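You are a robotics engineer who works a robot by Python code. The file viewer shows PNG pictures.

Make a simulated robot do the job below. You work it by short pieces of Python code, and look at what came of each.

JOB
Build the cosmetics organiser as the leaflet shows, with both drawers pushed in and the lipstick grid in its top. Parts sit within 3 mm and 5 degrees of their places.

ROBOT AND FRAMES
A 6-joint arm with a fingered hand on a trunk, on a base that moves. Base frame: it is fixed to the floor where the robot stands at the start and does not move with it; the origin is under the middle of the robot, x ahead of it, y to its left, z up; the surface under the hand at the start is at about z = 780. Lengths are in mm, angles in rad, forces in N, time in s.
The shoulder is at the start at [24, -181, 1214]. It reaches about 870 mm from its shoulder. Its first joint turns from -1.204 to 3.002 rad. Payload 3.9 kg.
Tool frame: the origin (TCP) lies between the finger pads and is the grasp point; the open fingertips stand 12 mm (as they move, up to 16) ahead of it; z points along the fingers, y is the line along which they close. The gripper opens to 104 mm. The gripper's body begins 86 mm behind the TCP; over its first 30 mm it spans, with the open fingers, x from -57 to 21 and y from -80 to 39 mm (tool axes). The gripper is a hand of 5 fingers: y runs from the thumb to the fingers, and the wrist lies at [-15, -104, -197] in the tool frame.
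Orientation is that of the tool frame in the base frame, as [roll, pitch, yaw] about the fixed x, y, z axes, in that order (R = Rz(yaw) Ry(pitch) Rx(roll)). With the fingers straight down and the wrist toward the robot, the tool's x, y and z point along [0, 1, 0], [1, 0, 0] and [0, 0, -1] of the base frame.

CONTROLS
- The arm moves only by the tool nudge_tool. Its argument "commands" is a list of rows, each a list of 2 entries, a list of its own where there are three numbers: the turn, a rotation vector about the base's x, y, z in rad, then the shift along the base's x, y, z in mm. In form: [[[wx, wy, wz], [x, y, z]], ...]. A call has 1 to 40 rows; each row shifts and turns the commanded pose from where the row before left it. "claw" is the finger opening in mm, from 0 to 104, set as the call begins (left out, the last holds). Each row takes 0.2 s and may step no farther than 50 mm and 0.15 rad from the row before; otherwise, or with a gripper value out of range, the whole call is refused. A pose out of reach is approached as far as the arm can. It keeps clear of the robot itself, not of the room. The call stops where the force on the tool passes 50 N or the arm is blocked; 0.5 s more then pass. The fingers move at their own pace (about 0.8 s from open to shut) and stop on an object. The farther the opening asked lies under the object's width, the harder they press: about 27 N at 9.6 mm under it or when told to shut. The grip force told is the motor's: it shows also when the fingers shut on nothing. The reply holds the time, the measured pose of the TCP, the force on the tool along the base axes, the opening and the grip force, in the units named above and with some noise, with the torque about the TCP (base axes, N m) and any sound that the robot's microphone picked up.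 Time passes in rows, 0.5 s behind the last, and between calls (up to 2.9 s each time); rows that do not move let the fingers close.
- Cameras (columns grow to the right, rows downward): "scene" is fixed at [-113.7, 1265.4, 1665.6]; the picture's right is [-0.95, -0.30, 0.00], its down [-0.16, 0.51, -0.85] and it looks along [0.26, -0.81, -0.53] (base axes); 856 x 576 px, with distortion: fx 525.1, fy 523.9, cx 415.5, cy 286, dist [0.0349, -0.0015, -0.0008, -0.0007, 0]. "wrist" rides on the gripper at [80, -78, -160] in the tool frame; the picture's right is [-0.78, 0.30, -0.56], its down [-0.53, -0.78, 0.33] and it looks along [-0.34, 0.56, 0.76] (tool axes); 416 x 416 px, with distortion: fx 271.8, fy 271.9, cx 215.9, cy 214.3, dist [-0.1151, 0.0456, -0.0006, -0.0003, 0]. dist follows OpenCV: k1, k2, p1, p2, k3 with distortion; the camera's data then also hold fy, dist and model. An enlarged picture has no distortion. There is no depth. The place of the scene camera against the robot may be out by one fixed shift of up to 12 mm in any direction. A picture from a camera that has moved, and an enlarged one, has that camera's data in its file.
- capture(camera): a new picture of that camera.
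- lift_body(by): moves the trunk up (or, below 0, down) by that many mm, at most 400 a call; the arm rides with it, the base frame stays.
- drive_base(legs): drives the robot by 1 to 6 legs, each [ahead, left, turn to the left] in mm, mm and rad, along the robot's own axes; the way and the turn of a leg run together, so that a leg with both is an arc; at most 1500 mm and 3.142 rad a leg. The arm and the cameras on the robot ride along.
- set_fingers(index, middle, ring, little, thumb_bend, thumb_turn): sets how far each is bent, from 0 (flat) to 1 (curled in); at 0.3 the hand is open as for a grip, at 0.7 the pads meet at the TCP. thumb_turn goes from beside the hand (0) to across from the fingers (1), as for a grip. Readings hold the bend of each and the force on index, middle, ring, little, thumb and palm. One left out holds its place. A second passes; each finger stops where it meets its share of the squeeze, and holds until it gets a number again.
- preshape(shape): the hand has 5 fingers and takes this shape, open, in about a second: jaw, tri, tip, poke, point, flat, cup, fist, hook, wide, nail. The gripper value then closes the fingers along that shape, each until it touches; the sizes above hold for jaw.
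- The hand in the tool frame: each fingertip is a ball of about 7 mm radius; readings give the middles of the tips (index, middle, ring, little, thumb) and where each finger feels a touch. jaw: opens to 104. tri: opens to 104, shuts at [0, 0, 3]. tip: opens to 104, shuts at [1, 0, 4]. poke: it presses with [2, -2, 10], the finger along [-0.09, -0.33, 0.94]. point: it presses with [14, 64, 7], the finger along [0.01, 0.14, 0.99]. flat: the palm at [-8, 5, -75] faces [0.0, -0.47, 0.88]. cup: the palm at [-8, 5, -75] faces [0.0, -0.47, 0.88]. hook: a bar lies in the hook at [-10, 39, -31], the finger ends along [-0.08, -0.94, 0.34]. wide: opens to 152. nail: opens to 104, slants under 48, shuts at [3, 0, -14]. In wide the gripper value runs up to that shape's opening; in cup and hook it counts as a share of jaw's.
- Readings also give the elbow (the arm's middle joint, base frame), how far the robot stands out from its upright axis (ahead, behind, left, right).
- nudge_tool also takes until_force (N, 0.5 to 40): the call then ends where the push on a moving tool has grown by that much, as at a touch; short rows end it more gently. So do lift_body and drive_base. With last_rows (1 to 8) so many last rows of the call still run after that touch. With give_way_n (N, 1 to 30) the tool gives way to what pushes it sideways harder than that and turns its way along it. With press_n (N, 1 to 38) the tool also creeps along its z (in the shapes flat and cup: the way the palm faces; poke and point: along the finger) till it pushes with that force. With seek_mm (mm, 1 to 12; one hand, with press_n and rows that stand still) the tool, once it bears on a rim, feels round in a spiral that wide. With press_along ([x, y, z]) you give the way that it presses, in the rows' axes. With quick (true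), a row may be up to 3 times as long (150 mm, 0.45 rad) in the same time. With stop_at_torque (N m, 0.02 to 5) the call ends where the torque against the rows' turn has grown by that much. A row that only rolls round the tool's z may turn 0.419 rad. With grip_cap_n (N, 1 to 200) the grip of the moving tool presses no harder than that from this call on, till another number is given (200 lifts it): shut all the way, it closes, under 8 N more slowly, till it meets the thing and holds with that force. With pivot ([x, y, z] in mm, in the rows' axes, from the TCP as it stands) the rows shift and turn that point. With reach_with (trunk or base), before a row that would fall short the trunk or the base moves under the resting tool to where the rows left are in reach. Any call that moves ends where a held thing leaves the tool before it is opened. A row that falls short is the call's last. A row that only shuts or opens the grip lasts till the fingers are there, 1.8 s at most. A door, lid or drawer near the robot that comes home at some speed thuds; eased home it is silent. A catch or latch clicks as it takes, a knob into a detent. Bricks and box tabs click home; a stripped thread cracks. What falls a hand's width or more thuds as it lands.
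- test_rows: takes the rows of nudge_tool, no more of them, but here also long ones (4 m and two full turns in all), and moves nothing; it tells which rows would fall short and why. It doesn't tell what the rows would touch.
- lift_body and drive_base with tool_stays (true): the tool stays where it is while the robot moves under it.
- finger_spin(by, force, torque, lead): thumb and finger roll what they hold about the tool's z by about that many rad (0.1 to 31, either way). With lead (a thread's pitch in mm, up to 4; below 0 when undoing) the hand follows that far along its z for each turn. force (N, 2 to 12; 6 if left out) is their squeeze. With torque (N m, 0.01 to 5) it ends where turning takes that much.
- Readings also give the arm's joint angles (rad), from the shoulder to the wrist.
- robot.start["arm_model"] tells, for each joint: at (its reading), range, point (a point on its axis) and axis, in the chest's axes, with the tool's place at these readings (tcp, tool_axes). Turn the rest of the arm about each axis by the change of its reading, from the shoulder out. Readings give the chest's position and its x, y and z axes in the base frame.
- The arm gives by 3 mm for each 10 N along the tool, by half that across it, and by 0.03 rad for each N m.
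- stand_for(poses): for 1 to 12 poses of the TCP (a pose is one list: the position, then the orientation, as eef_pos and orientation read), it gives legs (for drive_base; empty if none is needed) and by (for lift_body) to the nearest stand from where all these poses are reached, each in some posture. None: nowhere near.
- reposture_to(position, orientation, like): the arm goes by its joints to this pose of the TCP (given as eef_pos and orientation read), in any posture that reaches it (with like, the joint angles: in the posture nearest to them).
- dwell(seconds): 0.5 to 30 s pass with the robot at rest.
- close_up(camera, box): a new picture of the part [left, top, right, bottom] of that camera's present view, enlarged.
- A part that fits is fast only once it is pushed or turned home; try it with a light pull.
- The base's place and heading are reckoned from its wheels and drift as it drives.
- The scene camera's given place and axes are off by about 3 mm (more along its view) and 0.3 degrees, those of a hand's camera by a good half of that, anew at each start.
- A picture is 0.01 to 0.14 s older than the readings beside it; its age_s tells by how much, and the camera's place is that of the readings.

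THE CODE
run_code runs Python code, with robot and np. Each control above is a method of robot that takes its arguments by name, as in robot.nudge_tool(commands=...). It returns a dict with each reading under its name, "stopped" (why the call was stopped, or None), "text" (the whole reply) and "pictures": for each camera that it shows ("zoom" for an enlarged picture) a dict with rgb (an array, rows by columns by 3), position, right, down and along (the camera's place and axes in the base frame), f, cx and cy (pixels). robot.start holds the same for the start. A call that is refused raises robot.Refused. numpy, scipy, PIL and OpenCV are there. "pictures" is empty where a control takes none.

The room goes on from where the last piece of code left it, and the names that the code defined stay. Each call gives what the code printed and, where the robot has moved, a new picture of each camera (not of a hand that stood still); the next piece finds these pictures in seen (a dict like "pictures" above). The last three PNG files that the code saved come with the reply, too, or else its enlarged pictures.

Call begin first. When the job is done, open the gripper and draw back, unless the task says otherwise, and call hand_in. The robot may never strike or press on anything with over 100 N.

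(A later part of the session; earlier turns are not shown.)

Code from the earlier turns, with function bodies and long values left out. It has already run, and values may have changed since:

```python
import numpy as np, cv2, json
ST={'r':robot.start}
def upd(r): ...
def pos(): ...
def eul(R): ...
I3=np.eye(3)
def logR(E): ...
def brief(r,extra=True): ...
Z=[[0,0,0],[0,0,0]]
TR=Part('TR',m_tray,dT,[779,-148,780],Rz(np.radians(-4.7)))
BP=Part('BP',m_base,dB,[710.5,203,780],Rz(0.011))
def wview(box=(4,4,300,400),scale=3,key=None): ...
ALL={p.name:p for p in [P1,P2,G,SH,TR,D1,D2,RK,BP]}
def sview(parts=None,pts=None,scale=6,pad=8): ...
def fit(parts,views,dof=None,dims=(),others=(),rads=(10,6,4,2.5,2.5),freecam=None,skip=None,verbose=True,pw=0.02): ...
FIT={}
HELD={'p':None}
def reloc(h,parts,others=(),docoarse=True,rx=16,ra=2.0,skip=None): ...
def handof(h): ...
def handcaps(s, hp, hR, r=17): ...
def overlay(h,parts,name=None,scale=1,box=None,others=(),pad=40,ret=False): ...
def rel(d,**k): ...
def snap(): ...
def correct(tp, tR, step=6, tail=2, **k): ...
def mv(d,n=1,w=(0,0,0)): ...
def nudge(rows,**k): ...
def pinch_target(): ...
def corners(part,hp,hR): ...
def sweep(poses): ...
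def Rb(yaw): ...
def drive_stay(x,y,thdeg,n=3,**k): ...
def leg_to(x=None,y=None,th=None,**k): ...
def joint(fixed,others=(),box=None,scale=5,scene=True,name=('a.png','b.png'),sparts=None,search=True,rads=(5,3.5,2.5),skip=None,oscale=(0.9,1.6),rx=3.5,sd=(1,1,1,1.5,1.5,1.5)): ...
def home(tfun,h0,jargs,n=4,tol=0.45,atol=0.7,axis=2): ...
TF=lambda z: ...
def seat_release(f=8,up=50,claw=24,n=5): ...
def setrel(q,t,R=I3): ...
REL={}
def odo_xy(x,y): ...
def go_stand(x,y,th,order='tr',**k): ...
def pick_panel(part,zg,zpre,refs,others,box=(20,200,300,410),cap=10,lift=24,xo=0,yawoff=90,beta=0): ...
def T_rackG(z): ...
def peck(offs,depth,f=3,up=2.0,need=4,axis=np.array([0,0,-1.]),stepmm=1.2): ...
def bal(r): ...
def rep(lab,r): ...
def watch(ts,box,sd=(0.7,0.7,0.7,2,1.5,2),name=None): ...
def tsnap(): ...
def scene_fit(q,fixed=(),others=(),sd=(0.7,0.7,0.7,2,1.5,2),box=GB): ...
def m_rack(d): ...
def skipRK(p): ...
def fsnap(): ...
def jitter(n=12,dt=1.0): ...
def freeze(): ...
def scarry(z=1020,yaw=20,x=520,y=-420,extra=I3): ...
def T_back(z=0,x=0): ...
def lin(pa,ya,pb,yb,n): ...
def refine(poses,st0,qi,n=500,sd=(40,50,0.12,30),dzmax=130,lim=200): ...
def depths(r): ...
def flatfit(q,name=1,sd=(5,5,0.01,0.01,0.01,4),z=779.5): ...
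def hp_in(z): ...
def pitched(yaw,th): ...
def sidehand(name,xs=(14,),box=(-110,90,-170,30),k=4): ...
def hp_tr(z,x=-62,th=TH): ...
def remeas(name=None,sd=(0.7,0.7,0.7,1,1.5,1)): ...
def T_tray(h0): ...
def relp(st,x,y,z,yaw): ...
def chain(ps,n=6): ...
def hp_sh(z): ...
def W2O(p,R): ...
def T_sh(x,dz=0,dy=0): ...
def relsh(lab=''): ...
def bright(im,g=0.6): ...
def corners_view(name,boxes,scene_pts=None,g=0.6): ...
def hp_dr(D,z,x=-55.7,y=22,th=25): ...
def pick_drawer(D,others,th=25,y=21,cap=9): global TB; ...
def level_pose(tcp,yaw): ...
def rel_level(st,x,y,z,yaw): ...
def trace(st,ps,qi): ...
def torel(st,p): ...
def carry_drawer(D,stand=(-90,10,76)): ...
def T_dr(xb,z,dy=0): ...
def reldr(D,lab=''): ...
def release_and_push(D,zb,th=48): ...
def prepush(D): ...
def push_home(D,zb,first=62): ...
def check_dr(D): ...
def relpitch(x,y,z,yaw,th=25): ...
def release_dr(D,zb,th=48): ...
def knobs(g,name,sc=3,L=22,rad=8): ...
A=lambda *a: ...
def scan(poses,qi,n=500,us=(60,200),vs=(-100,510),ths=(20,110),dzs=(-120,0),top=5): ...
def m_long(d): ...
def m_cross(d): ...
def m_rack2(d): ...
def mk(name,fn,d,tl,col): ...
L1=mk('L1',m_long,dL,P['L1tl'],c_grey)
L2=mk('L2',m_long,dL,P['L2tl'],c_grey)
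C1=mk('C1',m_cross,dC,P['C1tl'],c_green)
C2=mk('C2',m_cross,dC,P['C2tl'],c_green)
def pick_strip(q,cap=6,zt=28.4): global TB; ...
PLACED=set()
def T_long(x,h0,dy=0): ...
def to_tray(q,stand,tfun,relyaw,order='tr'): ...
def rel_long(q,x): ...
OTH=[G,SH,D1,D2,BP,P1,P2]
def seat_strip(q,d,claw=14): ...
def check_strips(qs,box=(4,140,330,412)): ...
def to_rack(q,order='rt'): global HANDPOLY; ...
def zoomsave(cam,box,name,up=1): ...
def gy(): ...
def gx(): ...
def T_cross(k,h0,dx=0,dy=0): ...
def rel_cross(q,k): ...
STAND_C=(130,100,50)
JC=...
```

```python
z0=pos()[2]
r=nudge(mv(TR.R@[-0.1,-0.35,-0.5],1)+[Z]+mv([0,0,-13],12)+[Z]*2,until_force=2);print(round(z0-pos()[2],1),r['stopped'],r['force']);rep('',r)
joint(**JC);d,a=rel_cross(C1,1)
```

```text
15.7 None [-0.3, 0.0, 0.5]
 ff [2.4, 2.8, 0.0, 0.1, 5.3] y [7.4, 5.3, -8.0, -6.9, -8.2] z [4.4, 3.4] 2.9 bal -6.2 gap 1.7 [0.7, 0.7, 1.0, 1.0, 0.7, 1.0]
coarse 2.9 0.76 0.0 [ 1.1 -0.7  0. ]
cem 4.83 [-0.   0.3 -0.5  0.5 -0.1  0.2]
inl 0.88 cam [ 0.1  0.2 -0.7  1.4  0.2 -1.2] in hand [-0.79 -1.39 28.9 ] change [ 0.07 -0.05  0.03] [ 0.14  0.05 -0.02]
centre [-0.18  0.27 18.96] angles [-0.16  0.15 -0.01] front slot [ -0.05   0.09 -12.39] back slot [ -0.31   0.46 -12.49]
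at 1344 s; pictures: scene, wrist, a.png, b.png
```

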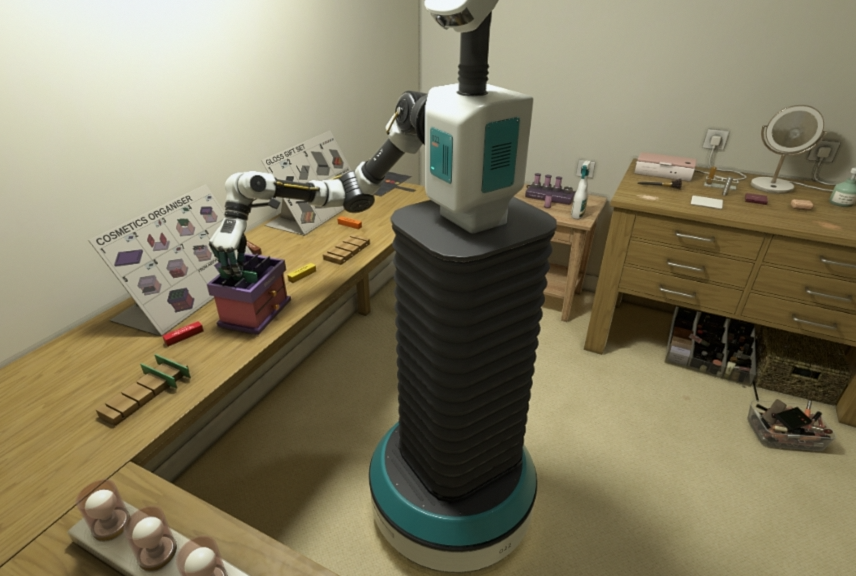

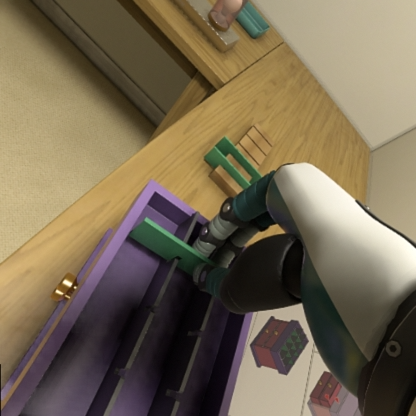

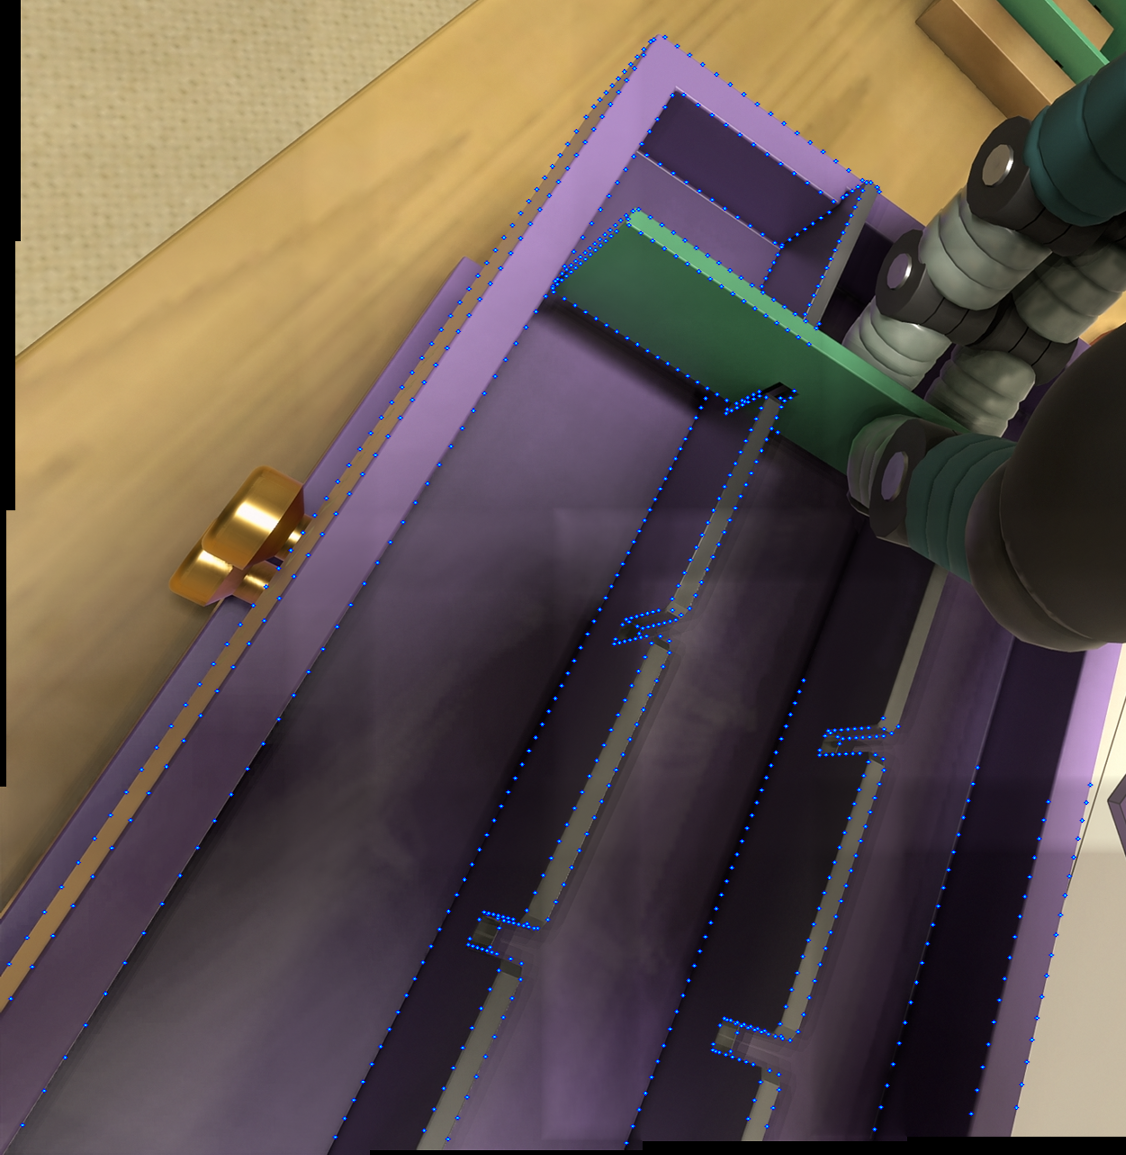

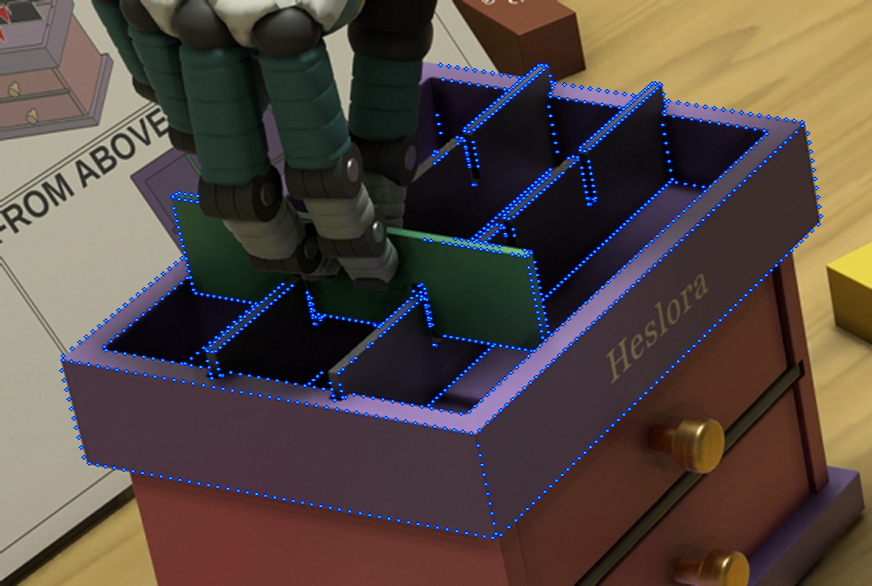

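```python
z0=pos()[2]
r=nudge(mv(TR.R@[0.1,-0.15,-14],11)+mv([0,0,-6.5],8)+[Z]*2,until_force=2);print(round(z0-pos()[2],1),r['stopped'],r['force']);rep('',r);print(r.get('touch'))
joint(**JC);d,a=rel_cross(C1,1)
```

```text
17.4 None [0.9, -1.0, 0.7]
 ff [2.7, 3.0, 0.1, 0.0, 5.6] y [7.4, 5.3, -8.0, -6.9, -8.2] z [4.4, 3.4] 2.9 bal -4.0 gap 1.7 [0.7, 0.7, 1.0, 1.0, 0.7, 1.0]
[[10.2, 1.8, 3.7], [-8.8, 1.5, 4.4], None, None, [-0.1, -2.0, 3.3]]
coarse 2.8 0.7 0.0 [-0.3  2.5  0. ]
cem 5.26 [-0.1  0.3  0.7 -2.2 -0.4  0.4]
inl 0.81 cam [ 0.1 -0.1  0.3  0.7  1.3  1.6] in hand [-1.   -1.83 28.45] change [-0.21 -0.44 -0.45] [ 0.95 -0.25 -0.1 ]
centre [-0.57 -0.21  0.23] angles [-1.04 -0.08  0.1 ] front slot [ -0.44  -0.43 -31.2 ] back slot [ -0.7    0.01 -31.15]
at 1348 s; pictures: scene, wrist, a.png, b.png
```

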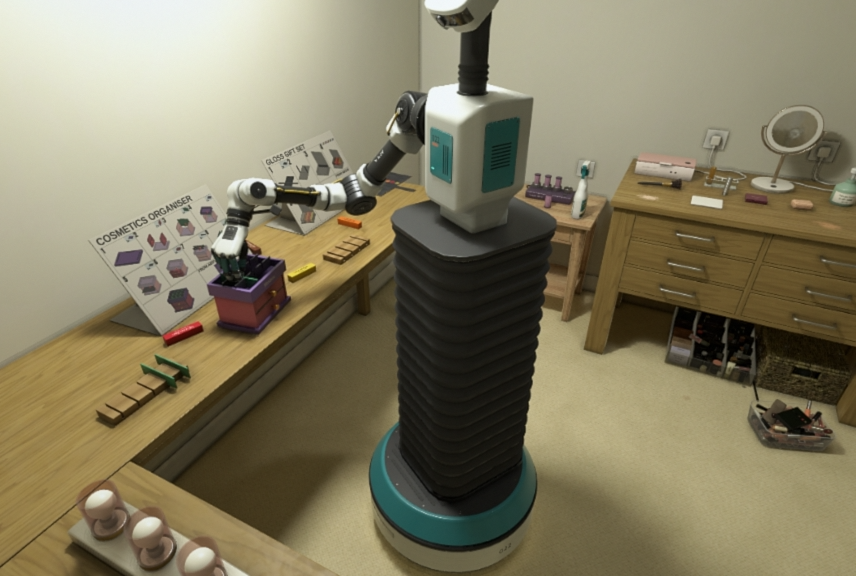

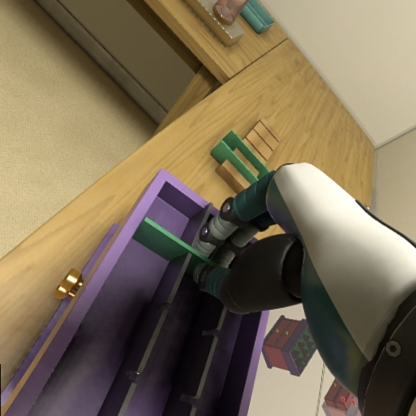

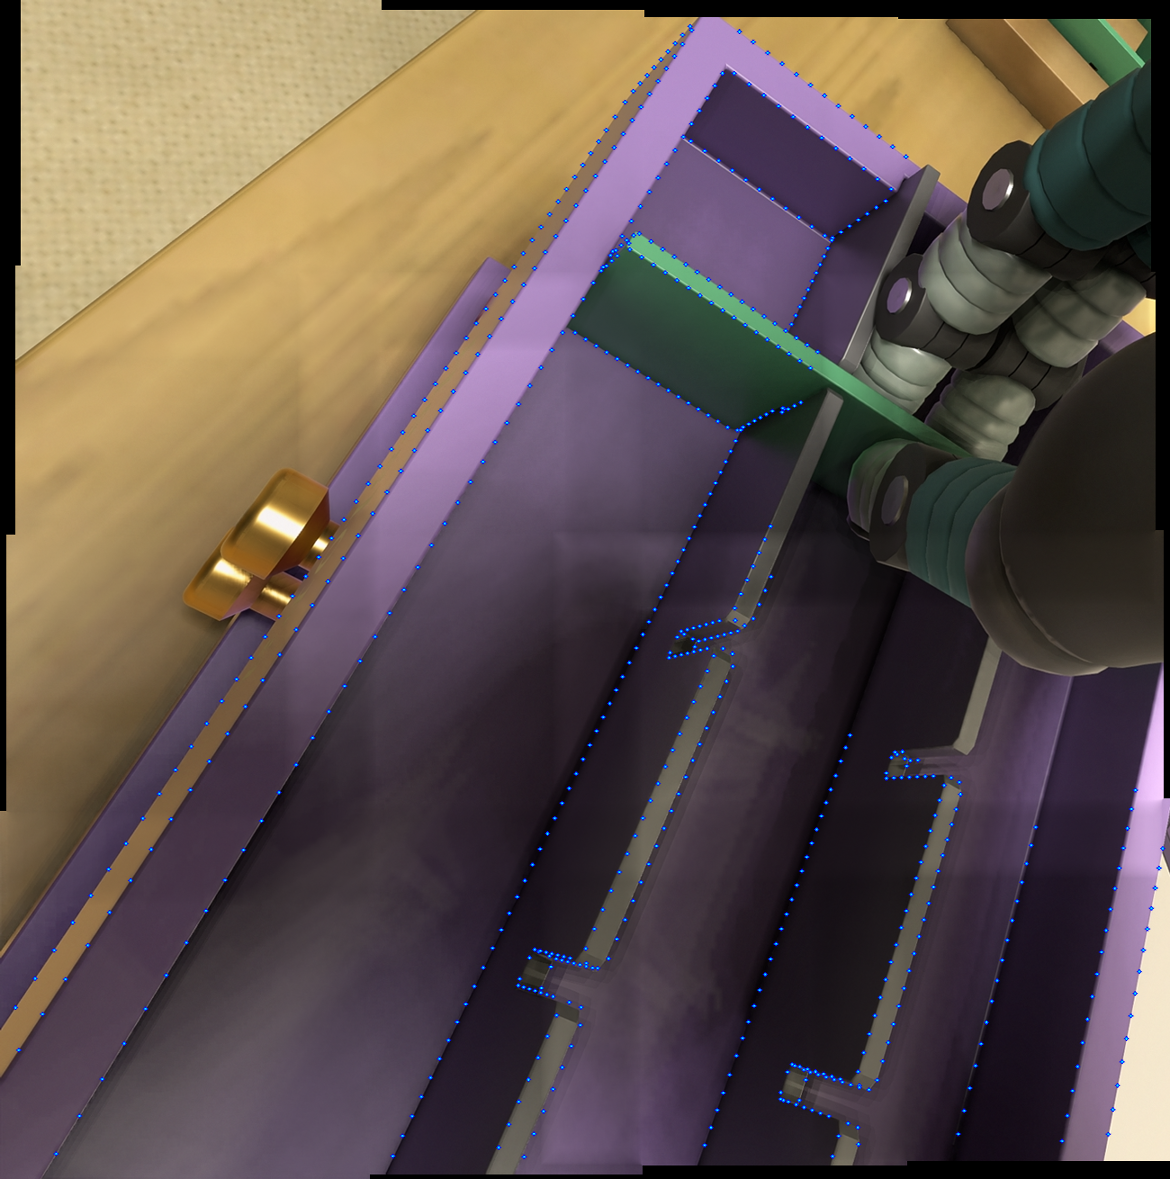

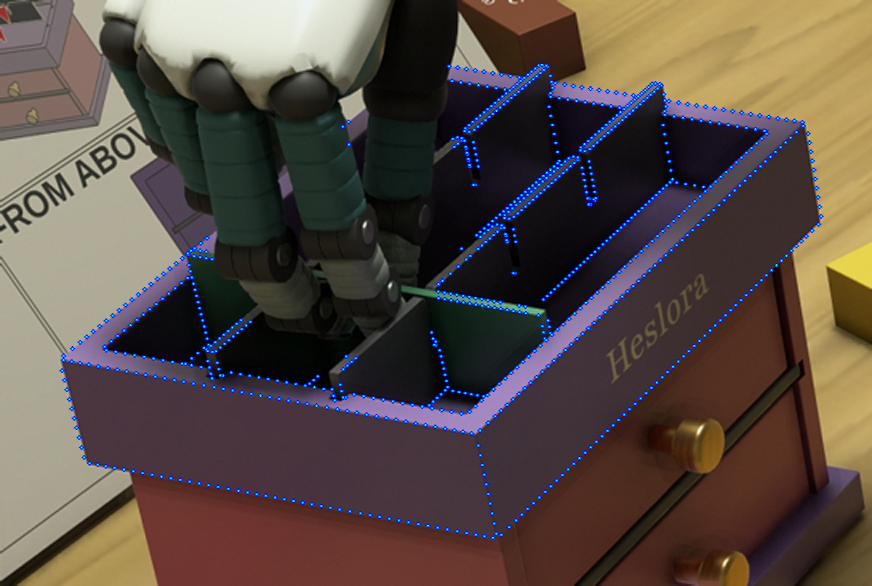

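```python
def release_cross(q,k):
    r=nudge([Z]*4,claw=9);HELD['p']=None;rep('open',r);print(r['fingertips'],r['force'])
    r=nudge(mv([0,0,14],5)+mv([0,0,36],5)+[Z]*2,until_force=3);print(r['stopped'])
    PLACED.add(q.name);setrel(q,REL['TR'][0]+[gx(),gy()+k*40.87,10.7],I3)
release_cross(C1,1)
check_strips([L1,L2,C1],box=(4,150,290,412))
```

```text
open ff [0.4, 0.1, 0.0, 0.1, 0.1] y [11.9, 10.9, -8.3, -6.9, -12.2] z [4.4, 3.9] 3.1 bal -0.9 gap 7.5 [0.67, 0.67, 1.0, 1.0, 0.68, 1.0]
[[8.7, 11.9, 4.4], [-8.9, 10.9, 3.9], [-24.4, -8.3, -64.5], [-36.7, -6.9, -70.2], [-0.3, -12.2, 3.1]] [0.3, -0.8, 1.1]
None
coarse 3.33 1.53 -0.09999999999999998 [ 0. -1.  0.]
fit n 267 med 0.36 inl 0.89
   cam 0 [ 0.02  0.63 -1.13  0.69 -1.88 -1.47]
reloc: moved [-0.6 -1.7  0.6] TR [713.4 132.7 885.3] [-0.05  0.1  -4.82]
inl 0.8950086058519794
L1 [-19.13  -0.5   10.8 ] [  0.81  -0.1  -90.04]
L2 [19.34 -0.8  10.78] [ -0.06  -0.24 -90.12]
C1 [-0.19 40.26 10.7 ] [0. 0. 0.]
at 1353 s; pictures: scene, wrist, a.png, b.png
```

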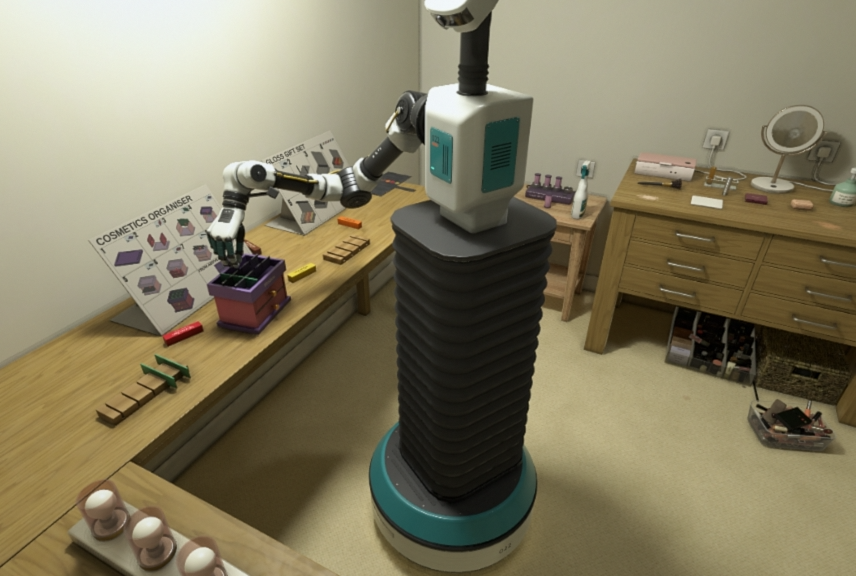

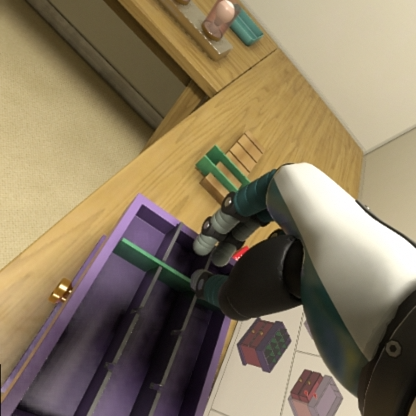

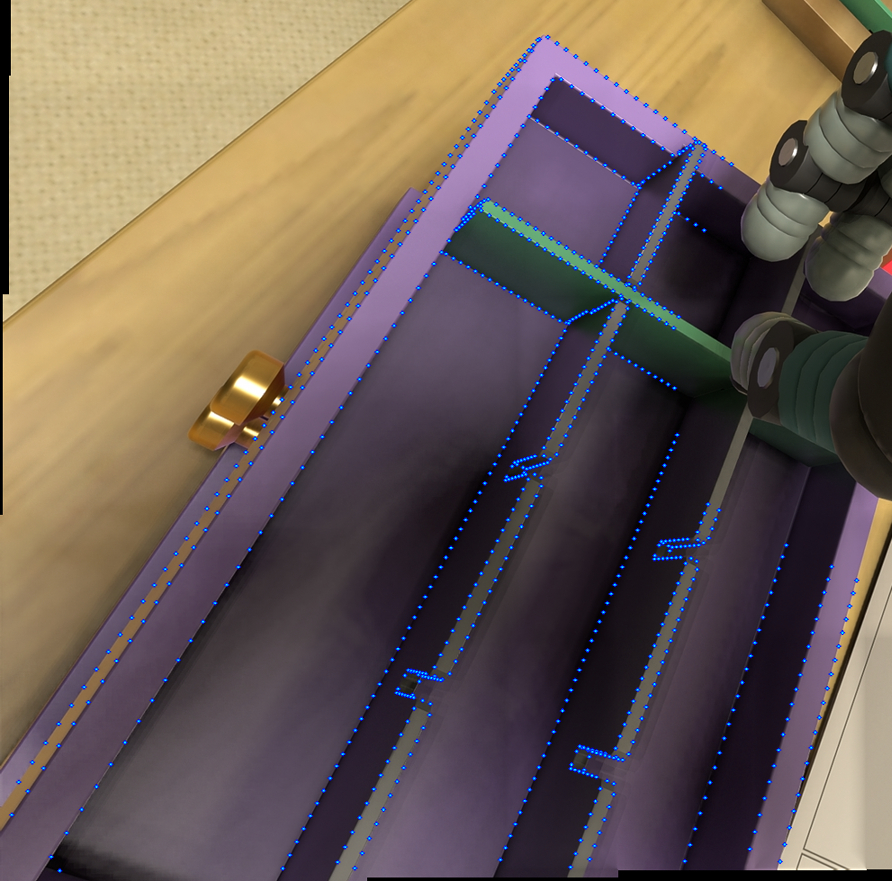

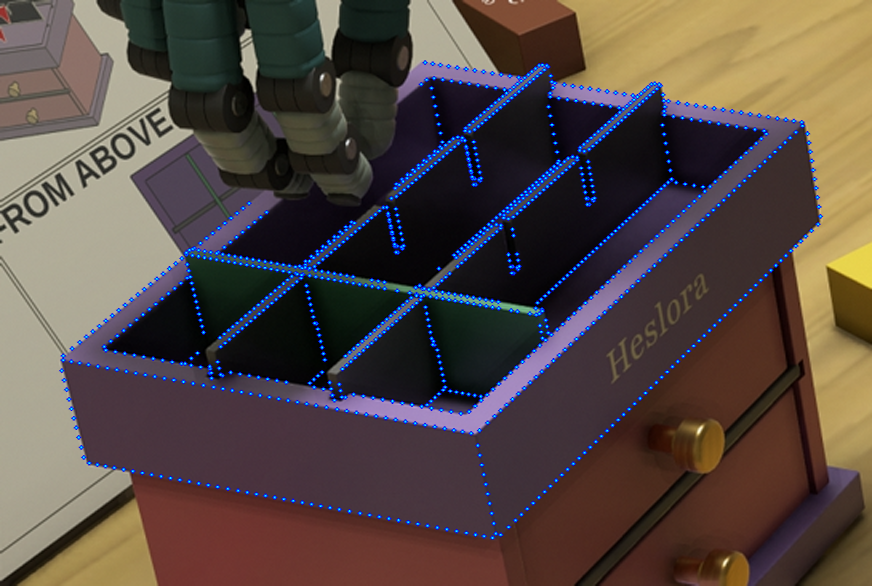

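```python
def check_strips(qs,box=(4,140,330,412)):
    h=wview(box,4);allq=[ALL[n] for n in sorted(PLACED)];reloc(h,[TR],others=OTH+allq,rx=3,ra=0.6)
    s=sview([TR]+allq,pad=6);hp,hR=handof(h);handcaps(s,hp,hR)
    vs=fit([TR]+allq,[h,s],dof={q.name:'xyzabc' for q in qs},others=OTH,freecam=[(3,3,1.5,2,2,10),(3,0.3)],rads=(6,4,2.5),verbose=False);print('inl',FIT['inl'])
    overlay(vs[0],[TR]+allq,'a.png',0.9,others=OTH);overlay(vs[1],[TR]+allq,'b.png',1.6,others=OTH)
    res=[(q,TR.R.T@(q.p-TR.p),TR.R.T@q.R,BP.R.T@(q.p-BP.p),BP.R.T@q.R) for q in qs]
    for q,t,R,tb,Rb in res:
        print(q.name,t.round(2),np.degrees(eul(R)).round(2));setrel(q,tb,Rb)
check_strips([L1,L2,C1],box=(4,150,290,412))
```

```text
coarse 3.38 1.47 -0.09999999999999998 [0. 0. 0.]
fit n 266 med 0.37 inl 0.89
   cam 0 [-0.57 -0.07 -1.13  0.66 -1.88 -1.74]
reloc: moved [-0. -0.  0.] TR [713.4 132.7 885.3] [-0.05  0.1  -4.82]
inl 0.9048171793383634
L1 [-19.13  -0.51  10.8 ] [  0.82  -0.09 -90.03]
L2 [19.21 -0.89 10.83] [  0.03  -0.16 -90.1 ]
C1 [-0.17 40.19 10.86] [-0.37 -0.04 -0.  ]
at 1353 s; pictures: a.png, b.png
```

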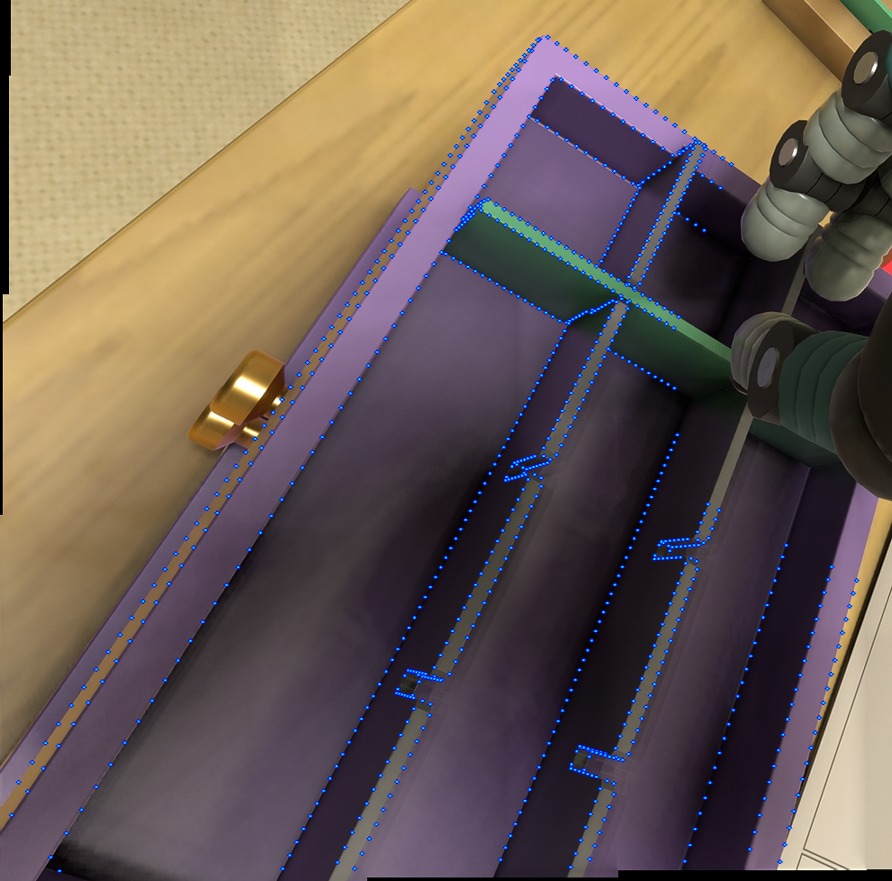

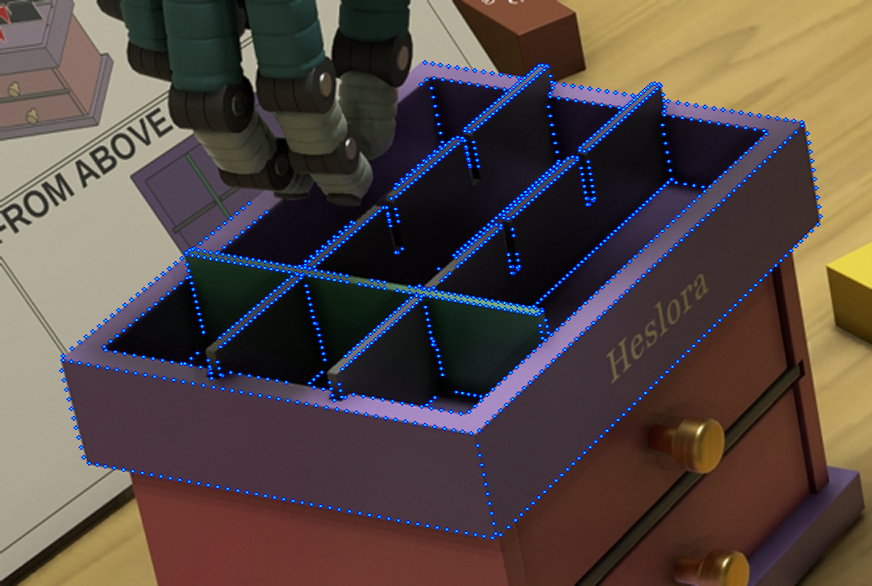

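```python
rel(np.array([0,0,30.]),step=11)
to_rack(C2)
brief(ST['r']);print(ST['r']['elbow'])
```

```text
t 1359.7 pos [ 824.3  463.5 1004.8] ori [-179.7   -0.1  162.4] F [-0.3, 0.0, 0.1] M [-0.03, 0.02, 0.0] gap 8.5 gf 0.1 stop None
   q [0.206, 0.827, 0.0, 1.847, 0.97, -1.318, -0.127] base [216.4, 330.8, 0.912] ff [0.0, 0.0, 0.0, 0.0, 0.0, 0.0] chest [201.2, 303.0, 1325.9]
coarse 2.74 0.77 -0.5 [ 2. -5.  0.]
fit n 778 med 0.24 inl 0.91
   cam 0 [-0.49  0.8  -1.02 -1.59 -0.89 -6.66]
reloc: moved [ 1.6 -4.8  0.5] C2 [800.2 449.1 787.3] [  0.13  -0.02 -16.12]
t 1363.3 pos [814.4 429.4 913.8] ori [-180.     0.2  163.8] F [0.2, 1.4, 1.3] M [-0.02, 0.03, -0.02] gap 8.5 gf 0.0 stop None
   q [0.003, 0.822, 0.0, 1.775, 0.979, -1.08, -0.257] base [216.4, 330.7, 0.912] ff [0.1, 0.0, 0.0, 0.0, 0.0, 0.0] chest [201.0, 303.3, 1325.9]
[574.7, 104.7, 1102.1]
at 1363 s; pictures: scene, wrist, a.png
```

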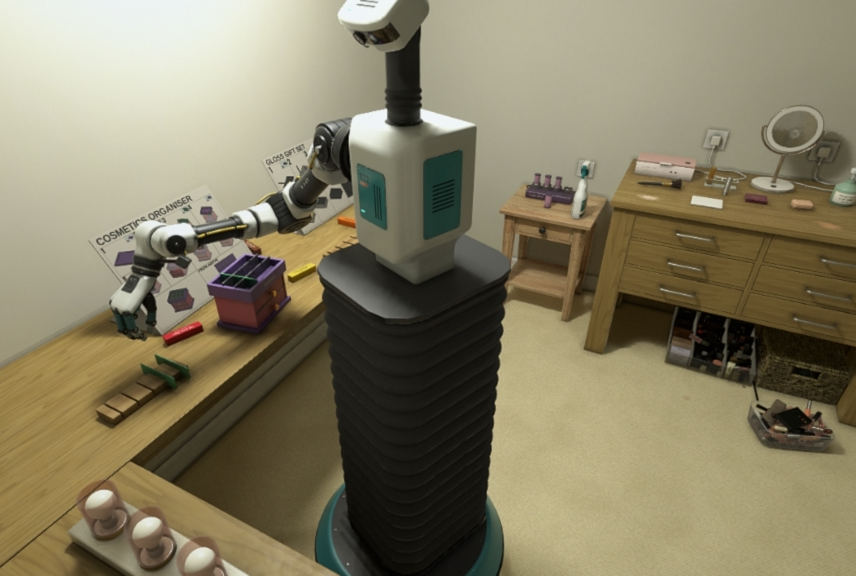

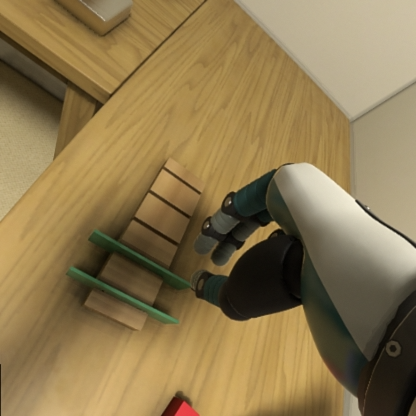

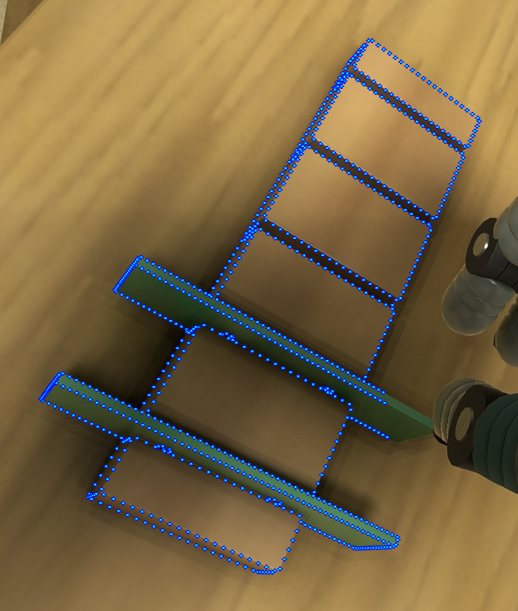

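```python
ok=pick_strip(C2);print(ok,ST['r']['elbow'])
```

```text
coarse 2.66 1.18 0.0 [-0.4 -0.4 -0. ]
fit n 588 med 0.34 inl 0.87
   cam 0 [-0.82 -0.37  1.38 -0.46 -1.97  0.45]
reloc: moved [ 0.4  0.4 -1.5] C2 [800.2 449.1 785.8] [  0.13   0.1  -16.15]
coarse 2.64 1.27 0.0 [-1.2  0.3  0. ]
fit n 535 med 0.36 inl 0.86
   cam 0 [-0.34 -0.    0.02 -0.09 -0.59 -1.52]
reloc: moved [ 0.1  0.2 -0.1] C2 [799.2 449.6 785.7] [  0.12   0.13 -16.06]
t 1370.4 pos [799.2 448.5 814.6] ori [180.    0.1 163.9] F [-0.4, 1.0, 0.4] M [-0.01, 0.05, -0.01] gap 13.6 gf 0.1 stop None
in ff [0.0, 0.0, 0.0, 0.0, 0.0] y [15.2, 14.0, -6.9, -8.9, -16.3] z [4.1, 3.9] 3.3 bal 0.0 gap 13.6 [0.64, 0.64, 0.95, 0.96, 0.65, 1.0]
shut ff [2.8, 3.8, 0.0, 0.0, 5.9] y [7.1, 6.1, -6.3, -7.0, -6.5] z [4.3, 4.0] 2.8 bal -9.8 gap 0.0 [0.7, 0.7, 1.0, 1.0, 0.7, 1.0]
frozen ff [2.9, 3.2, 0.0, 0.0, 5.9] y [7.1, 6.7, -8.5, -6.0, -6.5] z [4.3, 4.0] 2.8 bal 0.8 gap 1.6 [0.7, 0.7, 1.0, 1.0, 0.7, 1.0]
[[9.1, 1.6, 3.8], [-8.2, 1.0, 3.6], None, None, [0.2, -2.1, 3.2]] [0.5, 0.0, 0.6]
lift ff [2.8, 3.1, 0.1, 0.0, 5.8] y [7.1, 6.7, -8.5, -6.0, -6.5] z [4.3, 4.0] 2.8 bal -1.7 gap 1.5 [0.7, 0.7, 1.0, 1.0, 0.7, 1.0]
None [0.06, 0.12, -0.14]
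cem 3.2 [-0.7 -1.1  2.7 -1.3  1.7  1.3]
inl 0.96 in hand [ 0.17 -1.78 26.77] change [ 0.55 -2.44 -2.3 ] [ 1.97 -0.19 -0.04]
True [539.1, 140.3, 1059.1]
at 1376 s; pictures: scene, wrist, c.png, a.png, b.png
```

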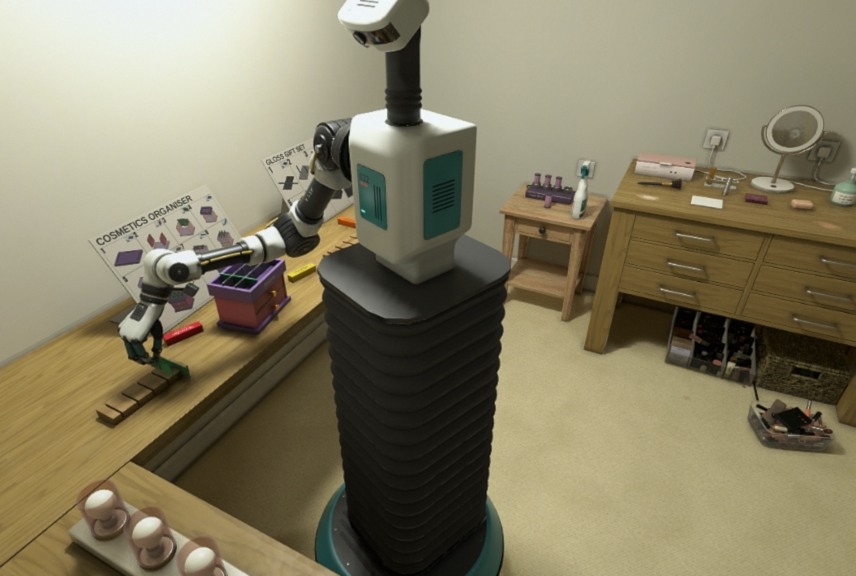

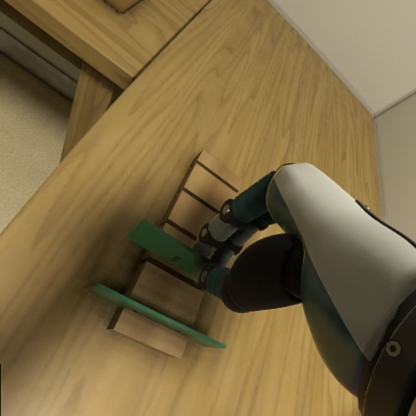

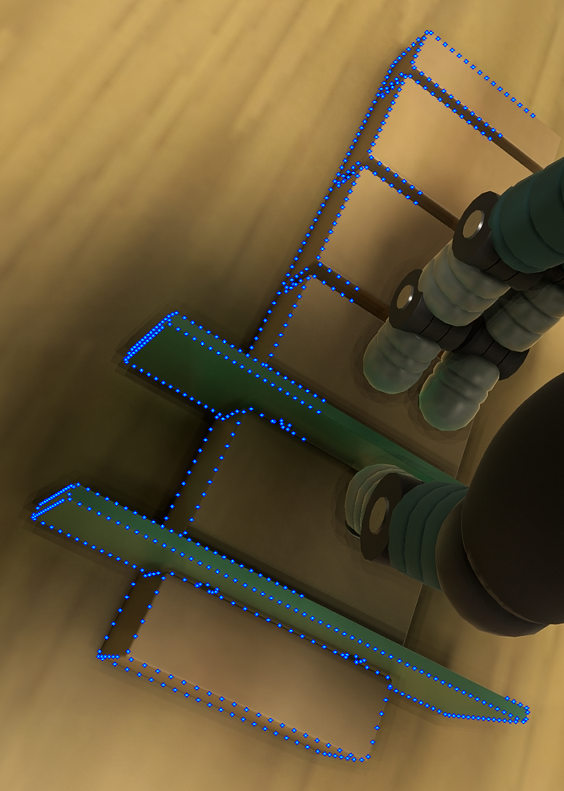

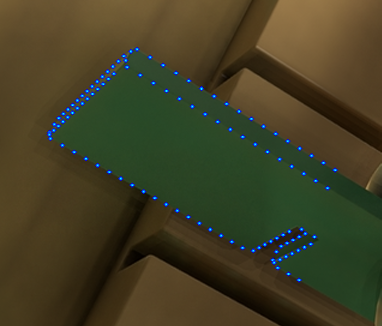

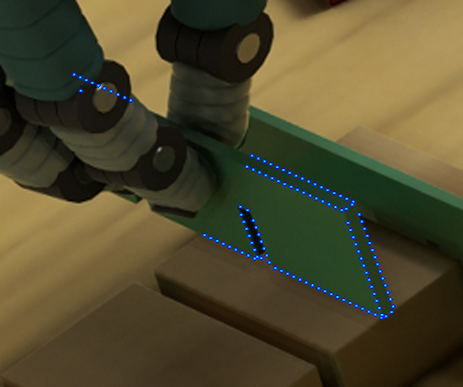

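```python
to_tray(C2,STAND_C,lambda h0:T_cross(0,h0),28)
rep('over',ST['r']);rel_cross(C2,0)
```

```text
carry ff [2.8, 3.0, 0.1, 0.2, 5.8] y [7.1, 6.7, -8.5, -6.0, -6.5] z [4.3, 4.0] 2.8 bal -8.2 gap 1.5 [0.7, 0.7, 1.0, 1.0, 0.7, 1.0]
t 1387.6 pos [ 743.5  129.4 1005.1] ori [179.9  -0.2 163.2] F [0.1, -0.4, -0.1] M [0.01, 0.03, 0.01] gap 1.5 gf 6.0 stop None
   q [0.25, 0.838, 0.0, 1.785, 1.087, -1.34, -0.302] base [121.9, 68.1, 0.784] ff [2.8, 3.0, 0.0, 0.1, 5.8, 0.0] chest [104.1, 46.9, 1326.4]
coarse 2.79 0.89 0.0 [-2.  3.  0.]
fit n 992 med 0.25 inl 0.89
   cam 0 [-0.02  0.36 -1.51 -2.12 -0.17  2.56]
reloc: moved [-1.9  3.1  2.6] TR [711.9 131.3 886.1] [ 0.12  0.02 -5.03]
over ff [2.7, 3.0, 0.0, 0.1, 5.8] y [7.1, 6.7, -8.5, -6.0, -6.5] z [4.3, 4.0] 2.8 bal -3.0 gap 1.5 [0.7, 0.7, 1.0, 1.0, 0.7, 1.0]
centre [ 1.96 -2.8  63.53] angles [0.04 0.07 0.13] front slot [ 1.73 -3.04 32.15] back slot [ 2.19 -2.57 32.1 ]
at 1390 s; pictures: scene, wrist, c.png
```

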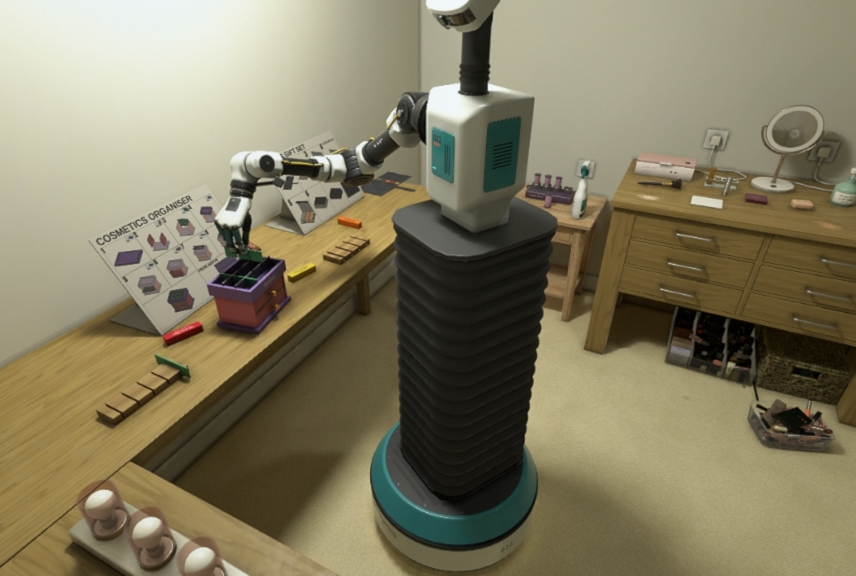

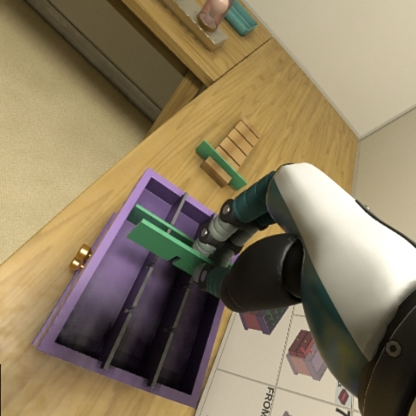

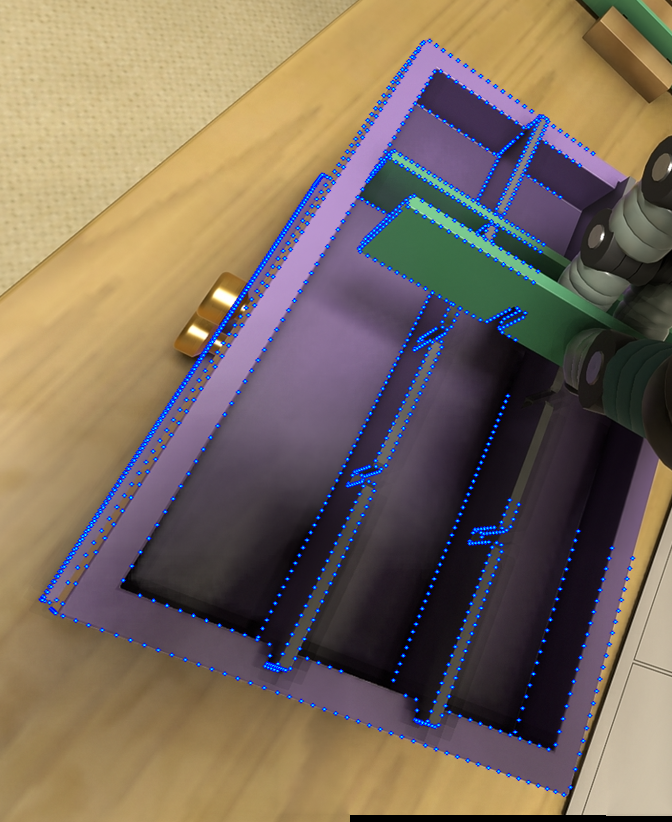

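```python
JC=dict(fixed=[TR,L1,L2,C1],others=OTH,box=(20,150,260,412),scale=5,sd=(0.5,0.5,0.5,1.5,1.5,1.5),oscale=(0.85,1.6),sparts=[C2,TR])
correct(*T_cross(0,39.5),until_force=3);upd(robot.dwell(seconds=0.5))
joint(**JC);d,a=rel_cross(C2,0)
correct(*T_cross(0,34),until_force=3);upd(robot.dwell(seconds=0.5))
joint(**JC);d,a=rel_cross(C2,0)
```

```text
coarse 3.14 0.87 0.0 [-0.3  0.4  0. ]
cem 5.28 [ 0.1  0.3 -0.4  0.1 -0.1  0.1]
inl 0.89 cam [-0.2 -0.5  0.3  1.8 -0.5  1.7] in hand [-0.2  -1.33 28.32] change [-0.36  0.46  1.55] [ 0.72 -0.06  0.07]
centre [ 1.37  0.24 38.29] angles [-0.65  0.02  0.05] front slot [1.14 0.04 6.89] back slot [1.6  0.45 6.88]
coarse 3.16 0.83 0.0 [-0.7  0.   0. ]
cem 5.58 [-0.1 -0.2  0.5  0.3 -0.7 -0.2]
inl 0.89 cam [-0.4  0.1  0.  -0.1 -1.  -1.4] in hand [-0.24 -1.36 28.34] change [-0.04 -0.03  0.02] [ 0.07 -0.01  0.04]
centre [ 0.63  0.08 33.79] angles [-0.05 -0.28  0.01] front slot [ 0.4  -0.12  2.3 ] back slot [0.86 0.27 2.49]
at 1395 s; pictures: scene, wrist, a.png, b.png
```

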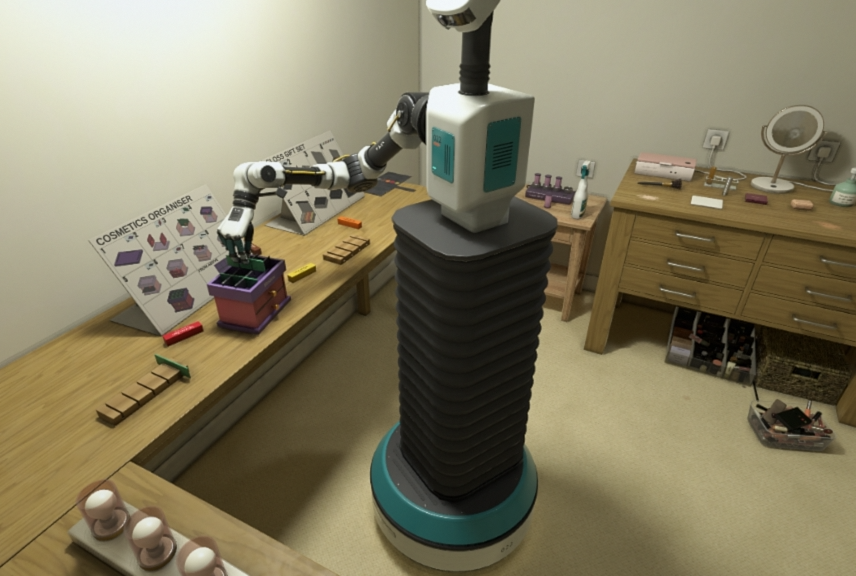

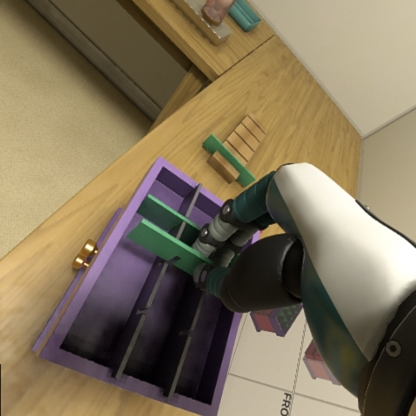

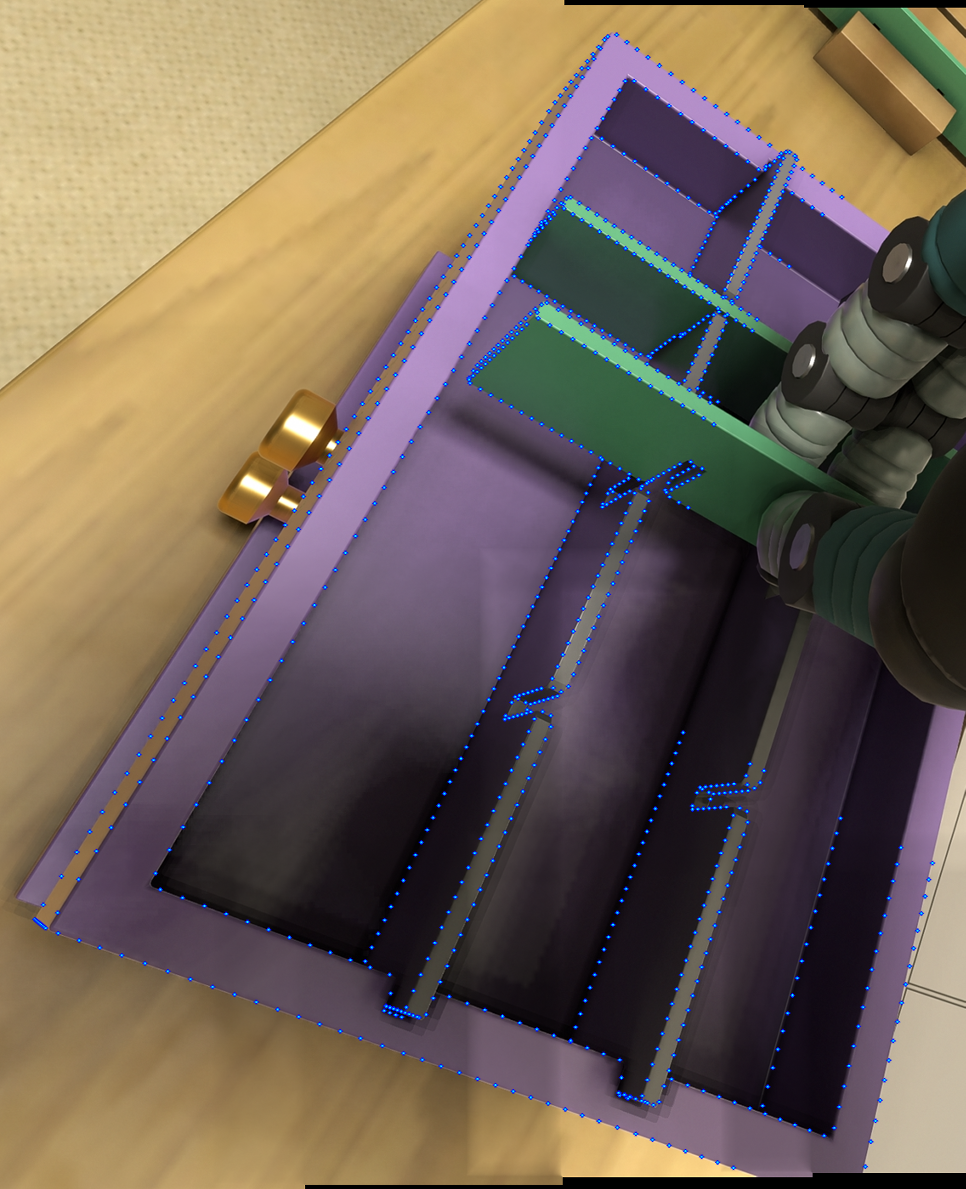

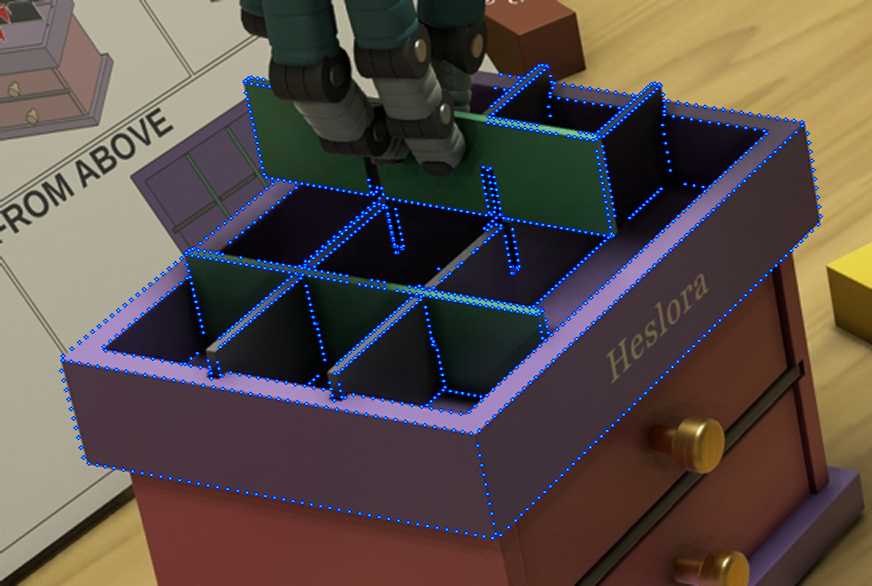

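```python
z0=pos()[2]
r=nudge(mv(TR.R@[-0.75,-0.05,-0.5],1)+[Z]+mv([0,0,-13.5],12)+[Z]*2,until_force=2);print(round(z0-pos()[2],1),r['stopped'],r['force']);rep('',r)
joint(**JC);d,a=rel_cross(C2,0)
```

```text
14.5 None [-0.7, 0.2, -0.1]
 ff [2.9, 3.0, 0.0, 0.0, 5.8] y [7.1, 6.7, -8.5, -6.0, -6.5] z [4.3, 4.0] 2.8 bal 2.4 gap 1.5 [0.7, 0.7, 1.0, 1.0, 0.7, 1.0]
coarse 2.7 0.82 0.0 [1.1 0.7 0. ]
cem 4.72 [ 0.   0.1 -0.5  0.2  0.3 -0. ]
inl 0.84 cam [-0.5 -0.1 -0.9  0.3 -3.  -0.3] in hand [-0.2  -1.36 28.45] change [ 0.03 -0.    0.11] [ 0.11  0.14 -0.08]
centre [-0.57 -0.13 19.66] angles [-0.2  -0.33  0.11] front slot [ -0.8   -0.35 -11.85] back slot [ -0.34   0.1  -11.63]
at 1398 s; pictures: scene, wrist, a.png, b.png
```

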